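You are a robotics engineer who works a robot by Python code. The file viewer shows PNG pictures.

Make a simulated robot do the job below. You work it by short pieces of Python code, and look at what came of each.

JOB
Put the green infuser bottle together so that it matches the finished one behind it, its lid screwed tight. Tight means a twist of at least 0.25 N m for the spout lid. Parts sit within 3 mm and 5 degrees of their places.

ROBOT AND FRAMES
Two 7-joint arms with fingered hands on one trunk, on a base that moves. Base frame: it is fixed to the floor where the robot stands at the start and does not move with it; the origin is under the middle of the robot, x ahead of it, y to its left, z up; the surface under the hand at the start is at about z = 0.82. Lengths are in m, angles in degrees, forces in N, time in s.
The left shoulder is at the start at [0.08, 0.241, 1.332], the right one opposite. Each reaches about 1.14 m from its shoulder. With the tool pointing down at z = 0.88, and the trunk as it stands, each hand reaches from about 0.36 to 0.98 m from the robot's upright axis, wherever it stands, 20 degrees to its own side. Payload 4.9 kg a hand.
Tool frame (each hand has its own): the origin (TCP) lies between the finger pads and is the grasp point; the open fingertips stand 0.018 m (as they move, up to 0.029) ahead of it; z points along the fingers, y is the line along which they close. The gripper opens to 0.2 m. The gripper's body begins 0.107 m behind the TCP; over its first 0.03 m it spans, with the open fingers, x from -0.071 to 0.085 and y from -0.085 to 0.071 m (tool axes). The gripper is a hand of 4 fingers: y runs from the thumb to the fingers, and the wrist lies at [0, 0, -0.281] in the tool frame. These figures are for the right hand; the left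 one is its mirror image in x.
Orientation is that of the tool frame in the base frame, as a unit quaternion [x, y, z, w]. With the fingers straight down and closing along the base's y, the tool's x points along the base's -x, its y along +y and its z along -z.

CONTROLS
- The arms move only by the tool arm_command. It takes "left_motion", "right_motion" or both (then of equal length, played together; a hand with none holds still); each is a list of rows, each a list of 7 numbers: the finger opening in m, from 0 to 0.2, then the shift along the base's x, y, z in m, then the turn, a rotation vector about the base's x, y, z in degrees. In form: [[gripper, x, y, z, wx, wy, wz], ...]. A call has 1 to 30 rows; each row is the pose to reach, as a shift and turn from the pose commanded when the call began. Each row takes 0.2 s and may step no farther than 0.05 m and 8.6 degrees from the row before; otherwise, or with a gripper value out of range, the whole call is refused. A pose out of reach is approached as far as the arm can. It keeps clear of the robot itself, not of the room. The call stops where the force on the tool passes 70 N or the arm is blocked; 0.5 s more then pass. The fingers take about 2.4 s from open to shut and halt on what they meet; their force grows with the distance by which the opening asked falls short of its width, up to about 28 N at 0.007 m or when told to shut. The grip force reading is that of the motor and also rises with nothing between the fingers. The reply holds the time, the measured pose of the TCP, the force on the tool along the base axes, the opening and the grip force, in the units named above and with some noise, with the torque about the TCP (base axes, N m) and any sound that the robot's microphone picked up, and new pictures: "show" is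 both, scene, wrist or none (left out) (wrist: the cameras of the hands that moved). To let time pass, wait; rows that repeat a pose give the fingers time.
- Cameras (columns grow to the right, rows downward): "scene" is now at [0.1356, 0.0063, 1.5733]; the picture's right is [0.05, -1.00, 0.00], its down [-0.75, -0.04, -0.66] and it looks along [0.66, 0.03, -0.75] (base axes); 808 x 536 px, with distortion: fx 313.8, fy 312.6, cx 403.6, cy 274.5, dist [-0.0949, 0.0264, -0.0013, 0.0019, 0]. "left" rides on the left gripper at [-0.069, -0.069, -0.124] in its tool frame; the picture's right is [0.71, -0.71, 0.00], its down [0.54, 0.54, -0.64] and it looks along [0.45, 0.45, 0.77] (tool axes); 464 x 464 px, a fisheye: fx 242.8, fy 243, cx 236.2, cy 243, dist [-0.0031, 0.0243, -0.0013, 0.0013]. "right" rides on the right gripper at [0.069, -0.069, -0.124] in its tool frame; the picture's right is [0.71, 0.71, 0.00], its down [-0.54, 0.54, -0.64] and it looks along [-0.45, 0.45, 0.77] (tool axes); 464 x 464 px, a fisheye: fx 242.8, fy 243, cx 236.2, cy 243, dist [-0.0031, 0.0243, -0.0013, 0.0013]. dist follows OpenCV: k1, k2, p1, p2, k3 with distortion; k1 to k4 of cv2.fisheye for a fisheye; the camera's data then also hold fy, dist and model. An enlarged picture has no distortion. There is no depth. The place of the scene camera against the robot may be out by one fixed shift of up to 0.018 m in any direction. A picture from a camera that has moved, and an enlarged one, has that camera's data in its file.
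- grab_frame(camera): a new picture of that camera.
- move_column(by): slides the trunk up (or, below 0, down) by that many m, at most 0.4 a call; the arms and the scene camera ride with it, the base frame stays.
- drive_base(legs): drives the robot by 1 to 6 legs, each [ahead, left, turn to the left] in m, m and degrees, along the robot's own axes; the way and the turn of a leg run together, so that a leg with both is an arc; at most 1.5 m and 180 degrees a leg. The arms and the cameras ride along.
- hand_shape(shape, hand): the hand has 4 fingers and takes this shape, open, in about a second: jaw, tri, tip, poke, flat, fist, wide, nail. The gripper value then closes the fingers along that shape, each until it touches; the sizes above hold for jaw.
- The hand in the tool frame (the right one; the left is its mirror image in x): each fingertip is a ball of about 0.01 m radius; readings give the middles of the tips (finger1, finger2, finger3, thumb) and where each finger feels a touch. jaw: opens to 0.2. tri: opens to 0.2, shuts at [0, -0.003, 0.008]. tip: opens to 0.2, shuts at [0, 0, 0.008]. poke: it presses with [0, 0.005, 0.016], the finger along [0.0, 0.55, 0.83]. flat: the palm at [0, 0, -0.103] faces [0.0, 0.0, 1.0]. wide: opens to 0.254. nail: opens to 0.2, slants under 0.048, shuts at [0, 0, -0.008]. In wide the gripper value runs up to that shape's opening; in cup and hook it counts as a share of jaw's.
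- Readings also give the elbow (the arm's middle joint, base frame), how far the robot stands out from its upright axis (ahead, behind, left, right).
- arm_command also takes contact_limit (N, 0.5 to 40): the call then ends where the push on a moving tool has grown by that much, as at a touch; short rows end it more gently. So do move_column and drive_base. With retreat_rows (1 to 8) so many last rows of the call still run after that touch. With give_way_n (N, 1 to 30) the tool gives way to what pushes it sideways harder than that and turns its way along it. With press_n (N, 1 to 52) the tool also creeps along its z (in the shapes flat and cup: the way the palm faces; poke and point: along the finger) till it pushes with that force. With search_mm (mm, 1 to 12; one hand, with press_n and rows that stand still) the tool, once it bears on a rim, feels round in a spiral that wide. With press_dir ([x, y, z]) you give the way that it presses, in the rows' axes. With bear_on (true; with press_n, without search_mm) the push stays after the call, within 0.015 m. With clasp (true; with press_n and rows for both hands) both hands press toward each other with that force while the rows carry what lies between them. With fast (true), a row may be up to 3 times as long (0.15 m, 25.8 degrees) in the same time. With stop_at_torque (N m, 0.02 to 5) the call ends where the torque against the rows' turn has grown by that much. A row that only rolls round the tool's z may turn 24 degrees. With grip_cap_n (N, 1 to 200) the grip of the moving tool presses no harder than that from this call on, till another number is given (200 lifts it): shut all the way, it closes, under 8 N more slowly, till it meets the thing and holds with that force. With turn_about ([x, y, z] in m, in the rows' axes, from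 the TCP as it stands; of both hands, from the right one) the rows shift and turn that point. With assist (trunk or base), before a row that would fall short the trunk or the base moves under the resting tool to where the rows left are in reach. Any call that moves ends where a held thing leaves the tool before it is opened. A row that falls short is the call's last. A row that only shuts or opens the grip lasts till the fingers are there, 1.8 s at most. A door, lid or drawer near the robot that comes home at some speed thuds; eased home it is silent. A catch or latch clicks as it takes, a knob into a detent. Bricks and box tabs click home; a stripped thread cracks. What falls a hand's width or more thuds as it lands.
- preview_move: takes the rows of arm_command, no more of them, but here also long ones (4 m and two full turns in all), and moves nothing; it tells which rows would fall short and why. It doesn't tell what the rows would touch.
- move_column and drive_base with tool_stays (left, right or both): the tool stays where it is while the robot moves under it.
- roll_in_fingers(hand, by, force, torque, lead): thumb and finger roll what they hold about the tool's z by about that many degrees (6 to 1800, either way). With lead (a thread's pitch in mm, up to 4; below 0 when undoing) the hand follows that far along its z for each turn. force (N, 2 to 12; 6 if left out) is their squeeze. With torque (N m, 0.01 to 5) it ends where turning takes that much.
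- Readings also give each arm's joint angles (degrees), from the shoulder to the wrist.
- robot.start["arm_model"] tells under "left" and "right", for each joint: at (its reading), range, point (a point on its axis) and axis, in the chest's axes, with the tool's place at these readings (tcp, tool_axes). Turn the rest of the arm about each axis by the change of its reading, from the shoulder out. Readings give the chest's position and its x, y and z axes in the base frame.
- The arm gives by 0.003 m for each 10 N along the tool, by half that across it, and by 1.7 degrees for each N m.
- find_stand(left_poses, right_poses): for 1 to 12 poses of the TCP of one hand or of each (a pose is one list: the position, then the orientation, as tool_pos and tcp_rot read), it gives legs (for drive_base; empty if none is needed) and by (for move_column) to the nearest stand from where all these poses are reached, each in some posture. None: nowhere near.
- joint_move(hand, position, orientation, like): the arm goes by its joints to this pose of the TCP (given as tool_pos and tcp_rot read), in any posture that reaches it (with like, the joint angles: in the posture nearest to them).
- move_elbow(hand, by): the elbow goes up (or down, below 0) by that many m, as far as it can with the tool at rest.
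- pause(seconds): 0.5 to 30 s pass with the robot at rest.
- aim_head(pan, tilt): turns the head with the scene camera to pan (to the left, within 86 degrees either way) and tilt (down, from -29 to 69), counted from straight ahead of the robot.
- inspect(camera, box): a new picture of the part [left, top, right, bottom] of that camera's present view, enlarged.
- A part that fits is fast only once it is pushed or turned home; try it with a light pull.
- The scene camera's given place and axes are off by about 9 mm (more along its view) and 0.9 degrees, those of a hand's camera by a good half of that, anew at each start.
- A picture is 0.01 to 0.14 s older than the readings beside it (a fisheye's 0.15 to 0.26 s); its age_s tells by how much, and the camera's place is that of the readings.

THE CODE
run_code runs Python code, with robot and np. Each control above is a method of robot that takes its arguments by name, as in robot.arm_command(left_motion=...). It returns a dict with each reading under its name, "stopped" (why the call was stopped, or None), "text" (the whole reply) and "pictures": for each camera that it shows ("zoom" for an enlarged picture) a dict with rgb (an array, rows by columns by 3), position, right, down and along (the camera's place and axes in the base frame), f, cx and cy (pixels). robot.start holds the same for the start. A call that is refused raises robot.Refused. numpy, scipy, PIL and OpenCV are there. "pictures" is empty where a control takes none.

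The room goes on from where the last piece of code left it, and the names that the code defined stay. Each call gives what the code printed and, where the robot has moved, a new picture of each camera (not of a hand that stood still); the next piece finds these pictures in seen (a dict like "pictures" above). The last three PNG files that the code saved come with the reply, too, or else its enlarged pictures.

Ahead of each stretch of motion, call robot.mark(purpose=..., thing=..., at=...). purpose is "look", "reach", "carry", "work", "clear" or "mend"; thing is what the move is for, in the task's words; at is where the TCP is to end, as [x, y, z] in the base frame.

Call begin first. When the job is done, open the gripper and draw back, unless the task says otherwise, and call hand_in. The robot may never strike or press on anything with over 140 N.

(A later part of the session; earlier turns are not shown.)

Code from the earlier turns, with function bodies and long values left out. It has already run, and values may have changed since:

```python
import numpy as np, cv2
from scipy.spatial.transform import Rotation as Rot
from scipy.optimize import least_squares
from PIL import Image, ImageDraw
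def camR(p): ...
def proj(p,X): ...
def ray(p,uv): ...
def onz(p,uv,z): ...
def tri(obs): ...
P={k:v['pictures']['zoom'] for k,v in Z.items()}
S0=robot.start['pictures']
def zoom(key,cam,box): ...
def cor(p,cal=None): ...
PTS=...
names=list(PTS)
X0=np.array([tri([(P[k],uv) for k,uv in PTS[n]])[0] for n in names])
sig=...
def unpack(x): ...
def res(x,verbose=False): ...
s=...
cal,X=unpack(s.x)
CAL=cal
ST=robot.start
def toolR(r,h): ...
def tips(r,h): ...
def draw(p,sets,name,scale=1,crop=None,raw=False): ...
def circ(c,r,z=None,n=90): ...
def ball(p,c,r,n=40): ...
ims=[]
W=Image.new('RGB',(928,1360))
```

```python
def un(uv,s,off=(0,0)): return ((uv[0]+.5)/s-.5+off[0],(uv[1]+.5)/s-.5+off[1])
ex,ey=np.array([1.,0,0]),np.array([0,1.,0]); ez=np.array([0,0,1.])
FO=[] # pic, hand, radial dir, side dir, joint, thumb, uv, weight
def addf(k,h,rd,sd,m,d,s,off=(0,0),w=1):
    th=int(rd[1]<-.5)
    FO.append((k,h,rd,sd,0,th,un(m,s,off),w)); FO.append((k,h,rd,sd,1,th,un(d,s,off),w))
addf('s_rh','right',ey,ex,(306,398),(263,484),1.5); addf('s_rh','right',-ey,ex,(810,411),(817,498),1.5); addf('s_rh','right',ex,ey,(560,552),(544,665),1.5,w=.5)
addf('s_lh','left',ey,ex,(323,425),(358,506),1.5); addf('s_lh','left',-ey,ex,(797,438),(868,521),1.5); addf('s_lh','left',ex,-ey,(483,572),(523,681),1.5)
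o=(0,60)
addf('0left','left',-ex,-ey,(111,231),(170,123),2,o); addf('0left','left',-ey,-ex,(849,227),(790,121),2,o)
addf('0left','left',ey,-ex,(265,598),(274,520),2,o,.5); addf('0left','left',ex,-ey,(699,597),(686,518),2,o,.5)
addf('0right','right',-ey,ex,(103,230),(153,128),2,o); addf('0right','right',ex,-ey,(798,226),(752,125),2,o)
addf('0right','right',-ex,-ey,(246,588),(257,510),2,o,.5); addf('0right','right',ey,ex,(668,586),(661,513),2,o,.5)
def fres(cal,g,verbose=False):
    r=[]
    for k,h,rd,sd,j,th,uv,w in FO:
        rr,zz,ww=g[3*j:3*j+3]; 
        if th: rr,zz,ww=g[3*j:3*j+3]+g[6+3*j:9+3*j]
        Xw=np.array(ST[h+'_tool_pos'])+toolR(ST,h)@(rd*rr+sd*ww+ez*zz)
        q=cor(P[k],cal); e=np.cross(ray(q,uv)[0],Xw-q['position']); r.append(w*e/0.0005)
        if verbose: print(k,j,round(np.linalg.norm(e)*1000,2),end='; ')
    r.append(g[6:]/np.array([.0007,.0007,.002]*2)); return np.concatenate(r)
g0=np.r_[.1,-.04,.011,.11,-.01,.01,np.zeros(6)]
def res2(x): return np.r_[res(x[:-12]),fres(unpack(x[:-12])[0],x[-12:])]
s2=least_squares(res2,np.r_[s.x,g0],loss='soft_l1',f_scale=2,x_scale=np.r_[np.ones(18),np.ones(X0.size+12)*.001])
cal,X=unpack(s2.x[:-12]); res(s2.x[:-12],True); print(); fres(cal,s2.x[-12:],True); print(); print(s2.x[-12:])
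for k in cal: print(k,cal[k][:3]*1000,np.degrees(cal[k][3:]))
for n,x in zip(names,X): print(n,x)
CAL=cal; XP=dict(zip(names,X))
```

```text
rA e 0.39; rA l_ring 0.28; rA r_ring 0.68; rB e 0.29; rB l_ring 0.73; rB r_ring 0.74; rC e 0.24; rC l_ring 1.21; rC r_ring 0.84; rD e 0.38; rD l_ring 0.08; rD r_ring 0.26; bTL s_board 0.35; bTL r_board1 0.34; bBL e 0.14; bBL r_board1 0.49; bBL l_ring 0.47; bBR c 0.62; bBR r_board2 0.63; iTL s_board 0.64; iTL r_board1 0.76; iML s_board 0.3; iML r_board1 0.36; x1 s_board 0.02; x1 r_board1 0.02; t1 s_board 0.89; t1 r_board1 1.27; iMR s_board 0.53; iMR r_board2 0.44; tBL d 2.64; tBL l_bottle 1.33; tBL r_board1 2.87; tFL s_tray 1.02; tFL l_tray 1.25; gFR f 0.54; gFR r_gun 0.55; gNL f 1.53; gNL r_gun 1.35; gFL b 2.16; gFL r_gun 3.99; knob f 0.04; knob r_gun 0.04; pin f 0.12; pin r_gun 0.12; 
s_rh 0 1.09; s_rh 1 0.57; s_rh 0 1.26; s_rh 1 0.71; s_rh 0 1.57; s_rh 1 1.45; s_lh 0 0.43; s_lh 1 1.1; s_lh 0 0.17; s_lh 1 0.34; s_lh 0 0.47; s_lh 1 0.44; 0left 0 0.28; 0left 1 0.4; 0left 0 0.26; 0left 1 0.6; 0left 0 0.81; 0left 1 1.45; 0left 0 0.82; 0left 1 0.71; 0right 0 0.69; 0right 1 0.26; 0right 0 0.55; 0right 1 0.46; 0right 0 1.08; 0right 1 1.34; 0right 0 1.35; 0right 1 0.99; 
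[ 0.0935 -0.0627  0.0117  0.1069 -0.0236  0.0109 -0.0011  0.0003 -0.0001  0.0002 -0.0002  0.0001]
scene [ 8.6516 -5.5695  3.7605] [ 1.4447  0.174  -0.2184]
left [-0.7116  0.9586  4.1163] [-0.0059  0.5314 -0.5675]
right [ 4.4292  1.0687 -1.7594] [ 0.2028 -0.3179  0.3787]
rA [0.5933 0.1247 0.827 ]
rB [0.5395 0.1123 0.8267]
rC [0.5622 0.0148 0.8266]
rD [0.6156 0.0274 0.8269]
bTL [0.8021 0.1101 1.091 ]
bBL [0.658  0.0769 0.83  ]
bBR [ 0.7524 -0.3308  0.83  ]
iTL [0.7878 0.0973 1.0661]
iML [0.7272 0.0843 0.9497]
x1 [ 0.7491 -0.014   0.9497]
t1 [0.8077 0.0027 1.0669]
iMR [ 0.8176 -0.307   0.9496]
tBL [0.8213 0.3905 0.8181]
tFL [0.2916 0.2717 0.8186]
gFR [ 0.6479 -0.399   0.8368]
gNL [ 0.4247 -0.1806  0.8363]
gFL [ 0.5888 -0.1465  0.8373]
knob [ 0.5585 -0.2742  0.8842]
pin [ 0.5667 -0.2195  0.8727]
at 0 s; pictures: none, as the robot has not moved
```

```python
zoom('s_neck','scene',[280,208,320,245]); zoom('s_lid','scene',[338,250,378,285]); zoom('s_sleeve','scene',[315,285,363,327])
print([P[k]['f'] for k in ['s_neck','s_lid','s_sleeve']])
```

```text
[4428.9, 4492.1, 3947.0]
at 0 s; pictures: 025_zoom.png, 026_zoom.png, 027_zoom.png
```

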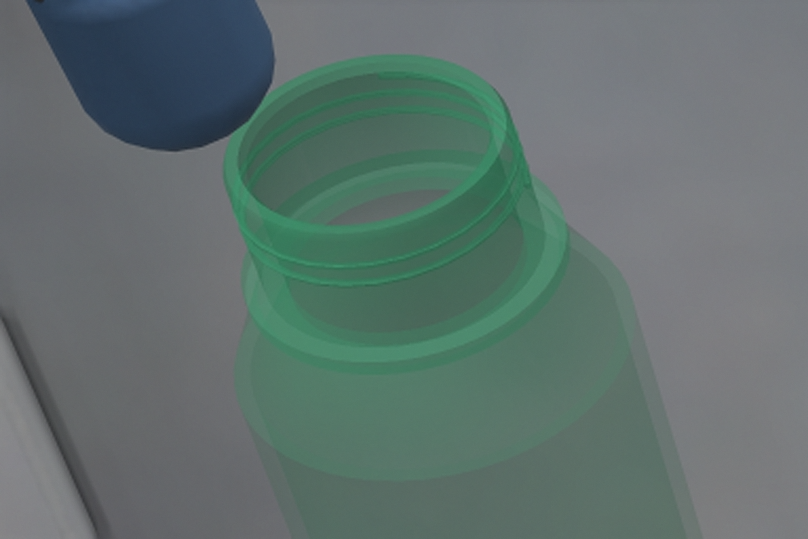

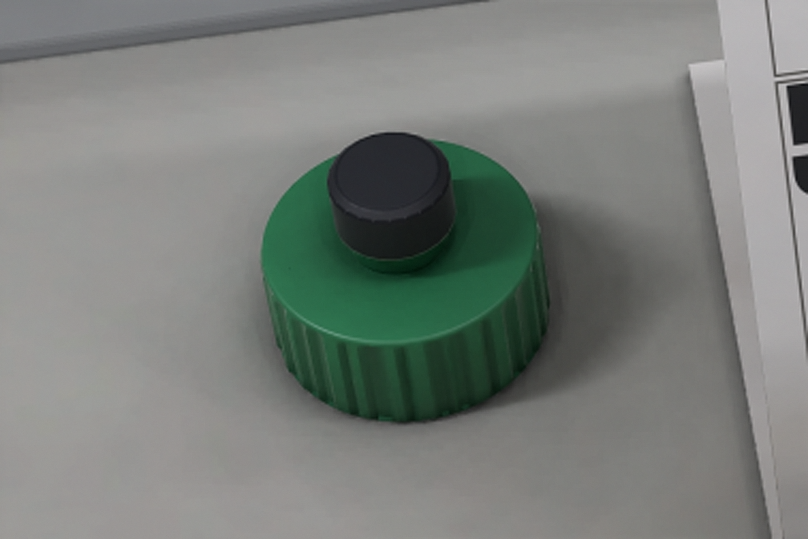

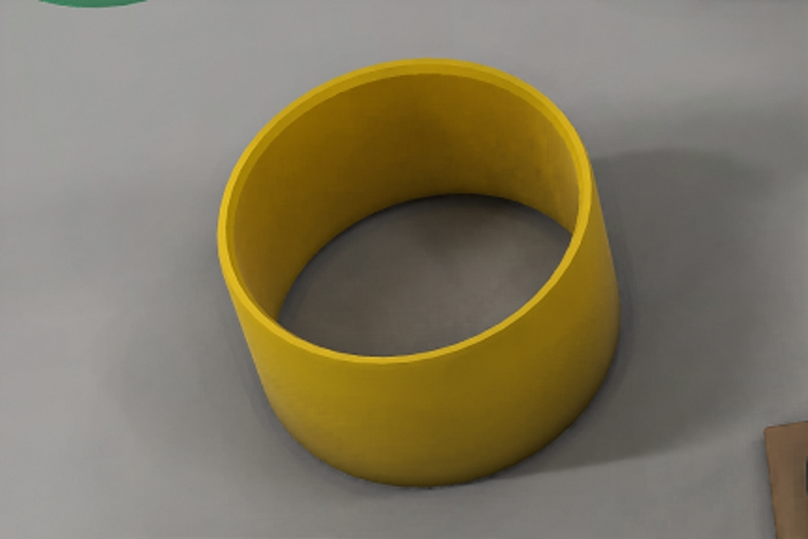

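```python
def cres(p,uv,c,r,cal=None):
    # distance (m, across the ray) from picked rays to a level circle
    q=cor(p,cal); uv=np.atleast_2d(np.array(uv,float)); d=ray(q,uv); t=(c[2]-q['position'][2])/d[:,2]; Xp=q['position']+d*t[:,None]
    v=Xp[:,:2]-np.array(c[:2]); n=np.linalg.norm(v,axis=1); u=v/n[:,None]
    tan=np.stack([-u[:,1],u[:,0],0*n],1); m=np.cross(tan,d); m/=np.linalg.norm(m,axis=1)[:,None]
    return (n-r)*np.abs(m[:,0]*u[:,0]+m[:,1]*u[:,1])
def fitobj(circles,xy0,fix={},show=True):
    # circles: name -> (r0,z0,[(pic,uvs)])
    nm=list(circles); x0=np.r_[xy0,np.ravel([circles[n][:2] for n in nm])]
    def f(x):
        r=[]
        for i,n in enumerate(nm):
            for k,uv in circles[n][2]: r.append(cres(P[k],uv,(x[0],x[1],x[3+2*i]),x[2+2*i])/.0003)
        D={n+'.r':x[2+2*i] for i,n in enumerate(nm)}; D.update({n+'.z':x[3+2*i] for i,n in enumerate(nm)}); D['x'],D['y']=x[:2]
        for a,b in fix.items(): r.append([(D[a]-(D[b] if isinstance(b,str) else b))/.0001])
        return np.concatenate(r)
    s=least_squares(f,x0,loss='soft_l1',x_scale=.001); x=s.x
    if show:
        print('xy',x[:2])
        for i,n in enumerate(nm): print('  ',n,'r %.4f z %.4f'%(x[2+2*i],x[3+2*i]),[(k,round(float(np.sqrt(np.mean(cres(P[k],uv,(x[0],x[1],x[3+2*i]),x[2+2*i])**2)))*1000,2)) for k,uv in circles[n][2]])
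    return x[:2],{n:(x[2+2*i],x[3+2*i]) for i,n in enumerate(nm)}
print('sleeve')
SLc={'top':(.042,.87,[('s_sleeve',[(218,232),(425,58),(591,175),(390,363),(263,129),(540,94),(556,277),(262,323)]),('r_sleeve',[(127,305),(275,186),(377,260),(222,381),(172,229),(330,340)]),('l_sleeve',[(235,107),(328,228),(200,409),(114,275),(150,161),(295,345)])]),
 'bot':(.042,.82,[('s_sleeve',[(428,487),(330,463),(540,448),(605,372)]),('r_sleeve',[(240,106),(150,130),(105,180)])]),
 'botin':(.039,.82,[('s_sleeve',[(460,194),(340,233),(560,226),(290,295)]),('l_sleeve',[(210,152),(287,250),(200,396)]),('r_sleeve',[(185,291),(280,251)])])}
SL=fitobj(SLc,(.62,.2),{'bot.r':'top.r','botin.z':'bot.z'})
print('bottle')
BOc={'top':(.024,1.08,[('s_neck',[(224,170),(398,55),(506,120),(335,235),(290,84),(470,70),(450,195),(260,221)]),('l_bottle',[(172,69),(110,160),(280,228),(230,332),(243,113)])]),
 'collar':(.028,1.05,[('s_neck',[(370,362),(568,232),(245,290),(500,325),(290,343)])]),
 'shoulder':(.038,1.03,[('s_neck',[(400,480),(234,375),(300,458),(560,425),(620,275)])]),
 'ridge':(.04,.91,[('d',[(415,264),(333,325),(482,305),(400,374)]),('l_bottle',[(211,275),(280,178),(230,205)])]),
 'base':(.038,.824,[('d',[(376,440),(458,379),(516,420)]),('l_bottle',[(315,236),(386,335),(335,420),(362,264)]),('r_board1',[(360,267),(402,235),(429,252)])])}
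BO=fitobj(BOc,(.735,.297))
print('lid')
LIc={'top':(.028,.85,[('s_lid',[(262,255),(539,228),(385,343),(305,322),(490,305),(490,158),(300,178)]),('i',[(189,57),(162,110),(221,112)])]),
 'bot':(.028,.82,[('s_lid',[(400,421),(320,398),(500,390),(540,345)]),('i',[(195,174)]),('l_bottle',[(432,113),(400,95)])]),
 'spout':(.011,.875,[('s_lid',[(392,133),(335,172),(440,168),(386,210)]),('i',[(190,76),(189,122)])])}
LI=fitobj(LIc,(.77,.17),{'bot.r':'top.r','bot.z':SL[1]['bot'][1]})
print('ring')
RIc={'out':(.031,.845,[('e',[(355,181),(226,288),(345,398),(255,215),(440,208),(445,358)]),('r_ring',[(376,262),(255,385),(163,300),(285,192),(340,345)]),('l_ring',[(220,194),(135,315),(175,378)])]),
 'in':(.025,.845,[('e',[(350,380),(247,288),(455,283),(355,198),(283,359),(425,350)]),('r_ring',[(290,208),(183,300),(205,246),(345,232)]),('l_ring',[(218,212),(147,320),(165,255)])])}
RI=fitobj(RIc,(.58,.08),{'in.z':'out.z'})
R2c={'out':(.015,.845,[('e',[(530,205),(592,258),(530,314),(485,222)]),('r_ring',[(103,220),(150,266),(213,205),(165,161)]),('l_ring',[(292,113),(314,145),(262,224)])])}
R2=fitobj(R2c,(.59,.035),{'out.z':RI[1]['out'][1]})
print('infuser')
INc={'out':(.024,.96,[('c',[(370,172),(422,132),(497,190),(447,229),(475,149),(390,211)]),('r_inf',[(185,164),(110,250),(232,383),(305,295),(265,204),(145,338)])]),
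 'in':(.017,.96,[('c',[(388,174),(477,186),(425,146),(442,214)]),('r_inf',[(190,198),(137,257),(225,354),(277,290)])]),
 'bot':(.018,.822,[('c',[(365,406),(325,388),(395,395)]),('r_inf',[(310,134),(360,160),(384,215)])])}
IN=fitobj(INc,(.67,-.25),{'in.z':'out.z'})
print('ref')
REc={'lidtop':(.028,1.09,[('b',[(324,160),(402,93),(482,165),(403,228),(345,208),(460,210)])]),
 'ring':(.031,1.06,[('b',[(400,266),(314,195),(345,246),(455,251)])]),
 'sltop':(.042,.96,[('b',[(378,370),(280,285),(474,295),(310,348),(445,348)]),('g',[(175,191),(140,368)])]),
 'slbot':(.042,.91,[('b',[(370,417),(310,392),(430,398)]),('g',[(69,290),(100,218)])]),
 'base':(.038,.824,[('b',[(352,490),(271,410),(300,470),(410,465)]),('g',[(39,272),(60,220),(55,315)])])}
RE=fitobj(REc,(.455,-.07),{'lidtop.r':LI[1]['top'][0],'ring.r':RI[1]['out'][0],'sltop.r':SL[1]['top'][0],'slbot.r':SL[1]['top'][0],'base.z':.822})
print(onz(cor(P['b']),(464,114),RE[1]['ring'][1]),tri([(cor(P['b']),(464,114)),(cor(P['g']),(121,317))]))
```

```text
sleeve
xy [0.617  0.2006]
   top r 0.0397 z 0.8745 [('s_sleeve', 0.31), ('r_sleeve', 0.79), ('l_sleeve', 0.61)]
   bot r 0.0398 z 0.8254 [('s_sleeve', 0.3), ('r_sleeve', 0.68)]
   botin r 0.0371 z 0.8254 [('s_sleeve', 0.28), ('l_sleeve', 0.73), ('r_sleeve', 0.3)]
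bottle
xy [0.7408 0.3   ]
   top r 0.0247 z 1.0613 [('s_neck', 0.65), ('l_bottle', 0.95)]
   collar r 0.0288 z 1.0356 [('s_neck', 0.12)]
   shoulder r 0.0361 z 1.0142 [('s_neck', 0.44)]
   ridge r 0.0391 z 0.9188 [('d', 0.92), ('l_bottle', 0.66)]
   base r 0.0383 z 0.8289 [('d', 1.12), ('l_bottle', 0.95), ('r_board1', 2.39)]
lid
xy [0.769  0.1729]
   top r 0.0294 z 0.8511 [('s_lid', 0.55), ('i', 0.6)]
   bot r 0.0293 z 0.8254 [('s_lid', 0.24), ('i', 1.4), ('l_bottle', 0.7)]
   spout r 0.0110 z 0.8727 [('s_lid', 0.35), ('i', 1.19)]
ring
xy [0.5751 0.0794]
   out r 0.0319 z 0.8460 [('e', 0.56), ('r_ring', 0.26), ('l_ring', 0.65)]
   in r 0.0264 z 0.8460 [('e', 0.19), ('r_ring', 0.44), ('l_ring', 0.22)]
xy [0.5852 0.035 ]
   out r 0.0161 z 0.8460 [('e', 0.19), ('r_ring', 0.15), ('l_ring', 0.21)]
infuser
xy [ 0.6738 -0.2493]
   out r 0.0243 z 0.9558 [('c', 0.55), ('r_inf', 0.17)]
   in r 0.0172 z 0.9558 [('c', 0.35), ('r_inf', 0.2)]
   bot r 0.0198 z 0.8281 [('c', 0.23), ('r_inf', 0.25)]
ref
xy [ 0.45   -0.0729]
   lidtop r 0.0294 z 1.0671 [('b', 0.81)]
   ring r 0.0319 z 1.0432 [('b', 0.16)]
   sltop r 0.0398 z 0.9676 [('b', 1.36), ('g', 1.08)]
   slbot r 0.0397 z 0.9198 [('b', 0.32), ('g', 1.22)]
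   base r 0.0372 z 0.8220 [('b', 0.65), ('g', 1.96)]
[[ 0.4864 -0.1013  1.0432]] (array([ 0.4873, -0.1021,  1.0412]), [0.6, 0.6])
at 0 s; pictures: none, as the robot has not moved
```

```python
R0=np.diag([-1.,1,-1])
def Rz(a): return Rot.from_euler('z',a,degrees=True).as_matrix()
def Rd(psi): return Rz(psi)@R0
def Q(R): return list(Rot.from_matrix(R).as_quat())
def Rside(al,cam):
    # left hand, tool z level along azimuth al; cam = unit vector where the camera's diagonal points
    z=np.array([np.cos(np.radians(al)),np.sin(np.radians(al)),0]); l=np.cross(ez,z)
    c={'up':ez,'left':l,'right':-l,'down':-ez}[cam]; t=np.cross(z,c)
    x=(-c+t)/np.sqrt(2); y=np.cross(z,x); R=np.stack([x,y,z],1)
    assert np.allclose(-(x+y)/np.sqrt(2),c); return R
B=np.array([.7408,.300])
rp=[[.617,.2006,.872]+Q(Rd(67)),[*B,1.14]+Q(Rd(67)),[*B,.967]+Q(Rd(67)),[.575,.079,.85]+Q(Rd(103)),[*B,1.05]+Q(Rd(142)),[.674,-.249,.96]+Q(Rd(20)),[*B,1.23]+Q(Rd(67)),[.769,.173,.848]+Q(Rd(-32)),[*B,1.06]+Q(Rd(120))]
lp=[[*B,.93]+Q(Rside(-15,'left'))]
print(robot.find_stand(left_poses=lp,right_poses=rp)['text'])
sc=cor(P['0scene'])
print('wall foot',onz(sc,[(170,381),(288,366),(620,313),(700,297)],0))
print('wall foot2',onz(cor(P['s_tray']),[(0,149),(195,116)],0),onz(cor(P['f']),[(600,131),(800,92)],0))
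print('legs',onz(sc,[(352,457),(517,425)],0))
print('gusset',onz(cor(P['s_lid']),[(690,63),(758,539)],.823),onz(cor(P['l_ring']),[(26,0),(108,112)],.823),onz(cor(P['i']),[(218,0),(322,142)],.823))
U=np.array([np.cos(np.radians(13)),np.sin(np.radians(13)),0]); V=np.cross(ez,U)
def uv_(X): X=np.atleast_2d(X); return np.stack([X[:,:2]@U[:2],X[:,:2]@V[:2]],1)
print(uv_(onz(cor(P['s_lid']),[(690,63),(758,539)],.823)),uv_(onz(cor(P['i']),[(218,0),(322,142)],.823)),uv_([XP['bBL'],XP['bTL'],XP['bBR'],XP['tBL'],XP['tFL']]),uv_([[.769,.173],B]))
print(uv_(onz(cor(P['s_tray']),[(0,149),(195,116)],0)),uv_(onz(cor(P['f']),[(600,131),(800,92)],0)))
zoom('l_gus','left',[215,0,345,40])
```

```text
legs: [[0.075, 0.0, 0.0], [0.0, 0.0, 30.0]]
by: 0.0
wall foot [[ 0.6408  1.2816  0.    ]
 [ 0.7754  0.655   0.    ]
 [ 1.193  -1.2647 -0.    ]
 [ 1.3341 -1.8636  0.    ]]
wall foot2 [[0.7377 0.8271 0.    ]
 [0.7802 0.645  0.    ]] [[ 1.1665 -1.129   0.    ]
 [ 1.2415 -1.4203  0.    ]]
legs [[ 0.361   0.2488  0.    ]
 [ 0.5328 -0.5153  0.    ]]
gusset [[0.8495 0.121  0.823 ]
 [0.713  0.0928 0.823 ]] [[0.7163 0.0884 0.823 ]
 [0.6615 0.0766 0.823 ]] [[0.7986 0.1064 0.823 ]
 [0.6616 0.0768 0.823 ]]
[[ 0.8549 -0.0732]
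 [ 0.7156 -0.07  ]] [[ 0.8021 -0.076 ]
 [ 0.6619 -0.074 ]] [[ 0.6584 -0.0731]
 [ 0.8063 -0.0732]
 [ 0.6587 -0.4915]
 [ 0.8881  0.1958]
 [ 0.3453  0.1992]] [[ 0.7882 -0.0044]
 [ 0.7893  0.1257]]
[[0.9049 0.64  ]
 [0.9053 0.453 ]] [[ 0.8827 -1.3625]
 [ 0.8902 -1.6631]]
at 0 s; pictures: scene, 029_zoom.png
```

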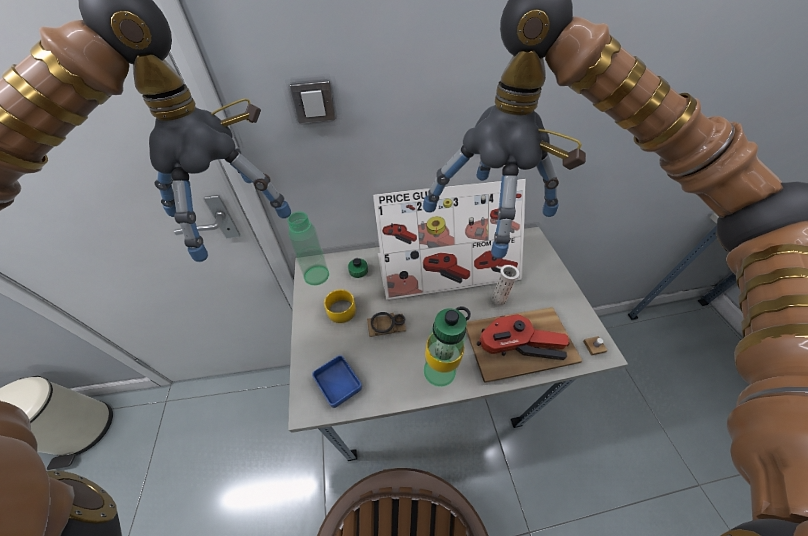

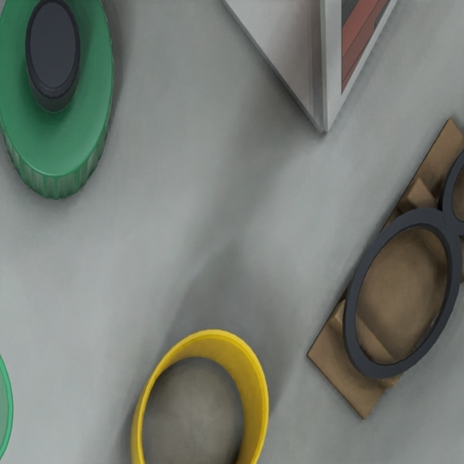

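```python
AM=ST['arm_model']
def fk(h,q,chest):
    m=AM[h]; R=np.eye(3); t=np.zeros(3); pts=[]
    for i in range(7):
        p=np.array(m['point'][i]); a=np.array(m['axis'][i]); a/=np.linalg.norm(a)
        pts.append(R@p+t)
        Ri=Rot.from_rotvec(a*np.radians(q[i]-m['at'][i])).as_matrix(); t=t+R@(p-Ri@p); R=R@Ri
    cp,cR=chest
    return cR@(R@np.array(m['tcp'])+t)+cp, cR@R@np.array(m['tool_axes']).T, np.array(pts)@cR.T+cp
def chest_of(r): return np.array(r['chest position']),np.array(r['chest axes']).T
def chest_at(x,y,hd,dz):
    cp,cR=chest_of(ST); return Rz(hd)@cp+np.array([x,y,dz]),Rz(hd)@cR
def ik(h,pos,R,chest,q0,wq=0.002):
    rg=np.array(AM[h]['range']); q0=np.clip(q0,rg[:,0]+.01,rg[:,1]-.01)
    def f(q):
        p,Rr,_=fk(h,q,chest); return np.r_[(p-pos)*100,Rot.from_matrix(Rr@R.T).as_rotvec()*30,wq*(q-q0)*np.array([1,1,1,1,1,1,.1])]
    s=least_squares(f,q0,bounds=(rg[:,0],rg[:,1])); p,Rr,pts=fk(h,s.x,chest)
    return s.x,np.linalg.norm(p-pos),np.degrees(Rot.from_matrix(Rr@R.T).magnitude()),pts
print(fk('right',ST['right_joint angles'],chest_of(ST))[0])
B2=B-0.038*U[:2]+0.008*V[:2]
seq=[('sleeve',[.617,.2006,.872],67),('over',[*B,1.14],67),('sl down',[*B,.967],67),('ring',[.575,.079,.85],103),('ring on',[*B2,1.08],142),('inf',[.674,-.249,.96],20),('inf over',[*B2,1.22],67),('lid',[.769,.173,.848],-32),('lid on',[*B2,1.07],140)]
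for stand in [(0,0,22,.08),(0,.12,18,.08),(0.02,.15,13,.05),(0.03,.12,20,.0)]:
    ch=chest_at(*stand); q=np.array(ST['right_joint angles']); print('stand',stand)
    for n,p,ps in seq:
        q,e,ea,pts=ik('right',np.array(p),Rd(ps),ch,q); print('  %-8s'%n,np.round(q),'err %.3f %.1f'%(e,ea),'elbow',np.round(pts[3],2))
    for al in (-15,-30):
      for cam in ('left','right','up'):
        q,e,ea,pts=ik('left',np.r_[B2,.93],Rside(al,cam),ch,np.array(ST['left_joint angles'])); print('  left',al,cam,np.round(q),'err %.3f %.1f'%(e,ea),np.round(pts[3],2))
```

```text
[ 0.608  -0.1398  1.212 ]
stand (0, 0, 22, 0.08)
  sleeve   [ 30.  61. -95.  93.  61. -87. -70.] err 0.000 0.0 elbow [ 0.56 -0.21  1.19]
  over     [  13.   82.  -76.   68.   77. -100.  -82.] err 0.000 0.0 elbow [ 0.6  -0.08  1.36]
  sl down  [ 12.  71. -82.  63.  70. -88. -85.] err 0.000 0.0 elbow [ 0.58 -0.08  1.27]
  ring     [  47.   66. -110.  109.   60.  -81. -102.] err 0.000 0.0 elbow [ 0.55 -0.33  1.22]
  ring on  [  16.   83.  -87.   76.   82.  -91. -150.] err 0.000 0.0 elbow [ 0.6  -0.1   1.36]
  inf      [  83.   80. -106.  114.   74.  -80.  -55.] err 0.000 0.0 elbow [ 0.41 -0.56  1.32]
  inf over [ 15.  97. -87.  75.  96. -94. -75.] err 0.000 0.0 elbow [ 0.6  -0.1   1.46]
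  lid      [  25.   73. -104.   68.   79.  -71.   11.] err 0.000 0.0 elbow [ 0.59 -0.17  1.27]
  lid on   [  16.   87.  -94.   75.   88.  -85. -148.] err 0.000 0.0 elbow [ 0.6  -0.1   1.39]
  left -15 left [ 58.   2. -67.  90.  91. -28. 137.] err 0.000 0.0 [0.03 0.28 0.97]
  left -15 right [  62.   35. -108.   90.   64.   12.   15.] err 0.000 0.0 [0.05 0.49 1.04]
  left -15 up [ 58.   2. -67.  90.  91. -28.  47.] err 0.000 0.0 [0.03 0.28 0.97]
  left -30 left [ 51.  13. -64.  83. 104. -40. 133.] err 0.000 0.0 [0.06 0.36 0.98]
  left -30 right [ 51.  13. -64.  83. 104. -40. -47.] err 0.000 0.0 [0.06 0.36 0.98]
  left -30 up [ 51.  13. -64.  83. 104. -40.  43.] err 0.000 0.0 [0.06 0.36 0.98]
stand (0, 0.12, 18, 0.08)
  sleeve   [ 42.  61. -99. 102.  60. -88. -75.] err 0.000 0.0 elbow [ 0.52 -0.2   1.19]
  over     [  23.   81.  -78.   82.   80. -101.  -82.] err 0.000 0.0 elbow [ 0.6  -0.08  1.35]
  sl down  [ 23.  71. -86.  77.  70. -89. -85.] err 0.000 0.0 elbow [ 0.58 -0.08  1.27]
  ring     [  58.   67. -114.  115.   59.  -80. -111.] err 0.000 0.0 elbow [ 0.49 -0.32  1.22]
  ring on  [  26.   83.  -89.   89.   83.  -91. -151.] err 0.000 0.0 elbow [ 0.6  -0.1   1.36]
  inf      [  88.   80. -104.  108.   76.  -80.  -69.] err 0.000 0.0 elbow [ 0.34 -0.48  1.32]
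  inf over [ 25.  97. -86.  88.  97. -94. -76.] err 0.000 0.0 elbow [ 0.6  -0.1   1.47]
  lid      [  34.   73. -106.   77.   77.  -71.    7.] err 0.000 0.0 elbow [ 0.57 -0.16  1.27]
  lid on   [  25.   88.  -95.   89.   88.  -85. -149.] err 0.000 0.0 elbow [ 0.6  -0.1   1.39]
  left -15 left [  74.   17. -110.   95.   84.    3.  157.] err 0.000 0.0 [0.04 0.49 0.98]
  left -15 right [  75.   16. -110.   95.   84.    3.  -23.] err 0.000 0.0 [0.04 0.49 0.98]
  left -15 up [ 59. -11. -67.  95.  80. -26.  45.] err 0.000 0.0 [0.02 0.3  0.97]
  left -30 left [ 57.   2. -69.  90.  91. -36. 136.] err 0.000 0.0 [0.05 0.4  0.97]
  left -30 right [ 57.   2. -69.  90.  91. -36. -44.] err 0.000 0.0 [0.05 0.4  0.97]
  left -30 up [ 57.   2. -69.  90.  91. -36.  46.] err 0.000 0.0 [0.05 0.4  0.97]
stand (0.02, 0.15, 13, 0.05)
  sleeve   [ 39.  62. -98. 106.  61. -91. -75.] err 0.000 0.0 elbow [ 0.52 -0.2   1.17]
  over     [  20.   83.  -76.   84.   81. -103.  -82.] err 0.000 0.0 elbow [ 0.6  -0.08  1.34]
  sl down  [ 21.  72. -85.  81.  72. -92. -84.] err 0.000 0.0 elbow [ 0.58 -0.08  1.25]
  ring     [  56.   69. -112.  118.   61.  -83. -111.] err 0.000 0.0 elbow [ 0.48 -0.32  1.2 ]
  ring on  [  23.   85.  -87.   91.   85.  -93. -151.] err 0.000 0.0 elbow [ 0.6  -0.1   1.34]
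  inf      [  85.   80. -100.  109.   77.  -83.  -72.] err 0.000 0.0 elbow [ 0.33 -0.47  1.3 ]
  inf over [ 22.  98. -84.  89.  98. -96. -76.] err 0.000 0.0 elbow [ 0.6  -0.1   1.45]
  lid      [  32.   75. -105.   81.   77.  -74.    8.] err 0.000 0.0 elbow [ 0.57 -0.17  1.25]
  lid on   [  23.   89.  -93.   91.   89.  -87. -149.] err 0.000 0.0 elbow [ 0.6  -0.1   1.37]
  left -15 left [ 107.   13. -134.  102.   62.   -1.  172.] err 0.005 2.1 [0.03 0.48 0.94]
  left -15 right [  36.   67. -136.  104.  -56.  -68.  172.] err 0.000 0.0 [0.33 0.69 1.18]
  left -15 up [ 58. -21. -56. 104.  70. -32.  48.] err 0.000 0.0 [0.03 0.26 0.96]
  left -30 left [  88.   19. -114.  100.   99.  -15.  144.] err 0.000 0.0 [0.06 0.54 0.95]
  left -30 right [  70.   38. -117.  100.   69.    9.   10.] err 0.000 0.0 [0.11 0.65 1.02]
  left -30 up [ 59. -11. -58. 100.  76. -46.  51.] err 0.000 0.0 [0.06 0.33 0.94]
stand (0.03, 0.12, 20, 0.0)
  sleeve   [ 45.  65. -96. 113.  65. -95. -68.] err 0.000 0.0 elbow [ 0.57 -0.21  1.14]
  over     [  26.   86.  -74.   88.   85. -106.  -76.] err 0.000 0.0 elbow [ 0.64 -0.09  1.31]
  sl down  [ 28.  75. -84.  88.  75. -95. -78.] err 0.000 0.0 elbow [ 0.62 -0.1   1.22]
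  ring     [  62.   71. -109.  126.   63.  -87. -105.] err 0.000 0.0 elbow [ 0.52 -0.33  1.17]
  ring on  [  29.   88.  -84.   96.   88.  -96. -145.] err 0.000 0.0 elbow [ 0.64 -0.11  1.32]
  inf      [ 95.  82. -97. 117.  80. -88. -68.] err 0.000 0.0 elbow [ 0.34 -0.5   1.27]
  inf over [ 28. 102. -80.  91. 102. -99. -72.] err 0.000 0.0 elbow [ 0.63 -0.1   1.43]
  lid      [  41.   79. -104.   90.   78.  -77.   14.] err 0.000 0.0 elbow [ 0.61 -0.2   1.23]
  lid on   [  29.   93.  -90.   96.   93.  -90. -144.] err 0.000 0.0 elbow [ 0.64 -0.11  1.35]
  left -15 left [ 107.    8. -132.  106.   60.  -13.  172.] err 0.007 2.7 [0.02 0.42 0.89]
  left -15 right [  97.   11. -126.  108.   28.  -12.   26.] err 0.000 0.0 [0.02 0.44 0.89]
  left -15 up [ 56. -17. -63. 108.  60. -34.  63.] err 0.000 0.0 [0.03 0.26 0.9 ]
  left -30 left [  79.   14. -103.  104.   81.  -26.  160.] err 0.000 0.0 [0.05 0.48 0.89]
  left -30 right [ 58.  -4. -66. 104.  73. -44. -28.] err 0.000 0.0 [0.06 0.35 0.88]
  left -30 up [ 58.  -4. -66. 104.  73. -44.  62.] err 0.000 0.0 [0.06 0.35 0.88]
at 0 s; pictures: none, as the robot has not moved
```

```python
robot.mark(purpose='reach',thing='yellow sleeve',at=[0.617,0.2006,0.872])
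r=robot.drive_base(legs=[[0.01,0.06,20]]); print(r['stopped'])
r=robot.move_column(by=0.08,tool_stays='both'); print(r['text'])
LAST=r
```

```text
None
time: 3.9
left_tool_pos: [0.4357, 0.5799, 1.2143]
left_tcp_rot: [-0.163, 0.987, -0.001, -0.001]
left_contact_force: [0.3, 0.1, 1.3]
left_wrist_torque: [0.03, 0.0, 0.0]
left_gripper_width: 0.2
left_finger_force: 0.0
left_shape: jaw
left_fingertips: [[-0.11, 0.0008, 0.0092], [-0.0005, 0.1093, 0.0078], [0.1096, 0.0002, 0.0079], [0.0006, -0.1098, 0.0083]]
left_joint angles: [65.1, 79.9, -70.7, 118.2, 89.9, -111.6, 141.4]
left_elbow: [0.0836, 0.7491, 1.3467]
right_tool_pos: [0.6247, 0.1255, 1.2097]
right_tcp_rot: [-0.163, 0.987, -0.001, -0.002]
right_contact_force: [-0.5, 0.9, 0.9]
right_wrist_torque: [0.0, -0.01, -0.03]
right_gripper_width: 0.2
right_finger_force: 0.0
right_shape: jaw
right_fingertips: [[0.1087, -0.0005, 0.0081], [-0.0001, 0.1088, 0.0077], [-0.1086, -0.0002, 0.0079], [-0.0008, -0.1102, 0.0076]]
right_joint angles: [39.4, 79.7, -71.0, 113.3, 87.6, -111.4, -18.4]
right_elbow: [0.5846, -0.2621, 1.3444]
trunk travel left (down, up): [-0.43, 0.41]
robot x, y, heading: [-0.002, 0.058, 19.0]
stands out: [0.733, 0.3, 0.717, 0.576]
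chest position: [0.0069, 0.0617, 1.4098]
chest axes: [[0.9465, 0.3227, -0.0046], [-0.3227, 0.9465, -0.0009], [0.0041, 0.0023, 1.0]]
head pan, tilt: [2.9, 48.8]
at 4 s; pictures: scene, right, left
```

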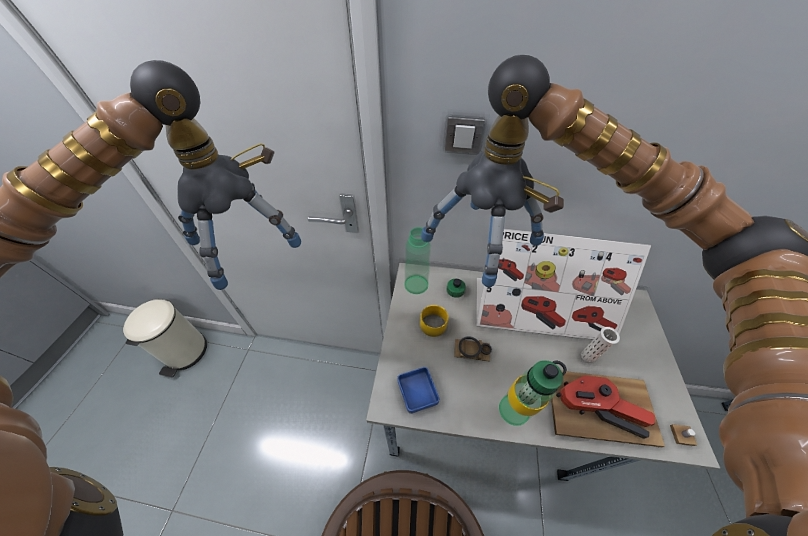

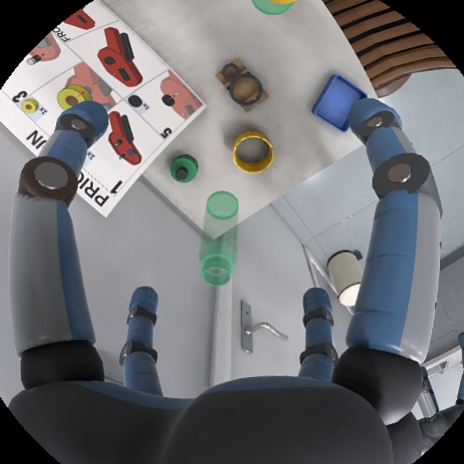

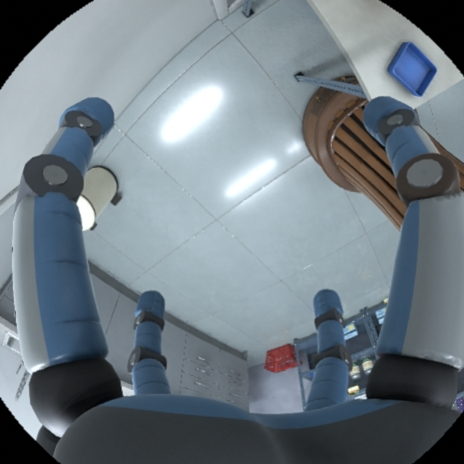

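```python
def zoom_at(key,cam,X,half,ref=None):
    # enlarge round a 3D point; half = half size in m
    p=dict(robot.grab_frame(camera=cam)['pictures'][cam]); p['cam']=cam; q=cor(p); X=np.array(X,float)
    uv=proj(q,np.array([X+half*np.array(d) for d in [q['right'],-q['right'],q['down'],-q['down']]]))
    H,W=p['rgb'].shape[:2]; lo=np.maximum(uv.min(0),0); hi=np.minimum(uv.max(0),[W,H])
    return zoom(key,cam,[int(lo[0]),int(lo[1]),int(np.ceil(hi[0])),int(np.ceil(hi[1]))])
def model(o,cols=None): return [(circ(o[0],r,z),'red') for n,(r,z) in o[1].items()]
ALL=lambda: model(SL)+model(BO)+model(LI)+model(RI)+model(R2)+model(IN)+[(np.array(list(XP.values()))[i:i+5],'blue') for i in range(0,len(XP),5)]
def tile(ims,name,cols=2):
    w=max(i.width for i in ims); h=max(i.height for i in ims); rows=(len(ims)+cols-1)//cols
    W=Image.new('RGB',(w*cols,h*rows))
    for n,i in enumerate(ims): W.paste(i,((n%cols)*w,(n//cols)*h))
    W.save(name)
zoom('r1_bot','right',[170,185,270,290]); zoom('r1_sl','right',[225,122,283,180]); zoom('r1_ring','right',[210,52,274,116]); zoom('r1_lid','right',[160,145,208,193])
zoom('s1_bot','scene',[385,222,475,300]); zoom('s1_sl','scene',[410,298,500,368])
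tile([draw(P[k],ALL(),None,1.5) for k in ['r1_bot','r1_sl','r1_ring','r1_lid']],'o1.png')
draw(P['s1_bot'],ALL(),'o2.png',1.5); draw(P['s1_sl'],ALL(),'o3.png',1.5)
```

```text
at 4 s; pictures: o1.png, o2.png, o3.png
```

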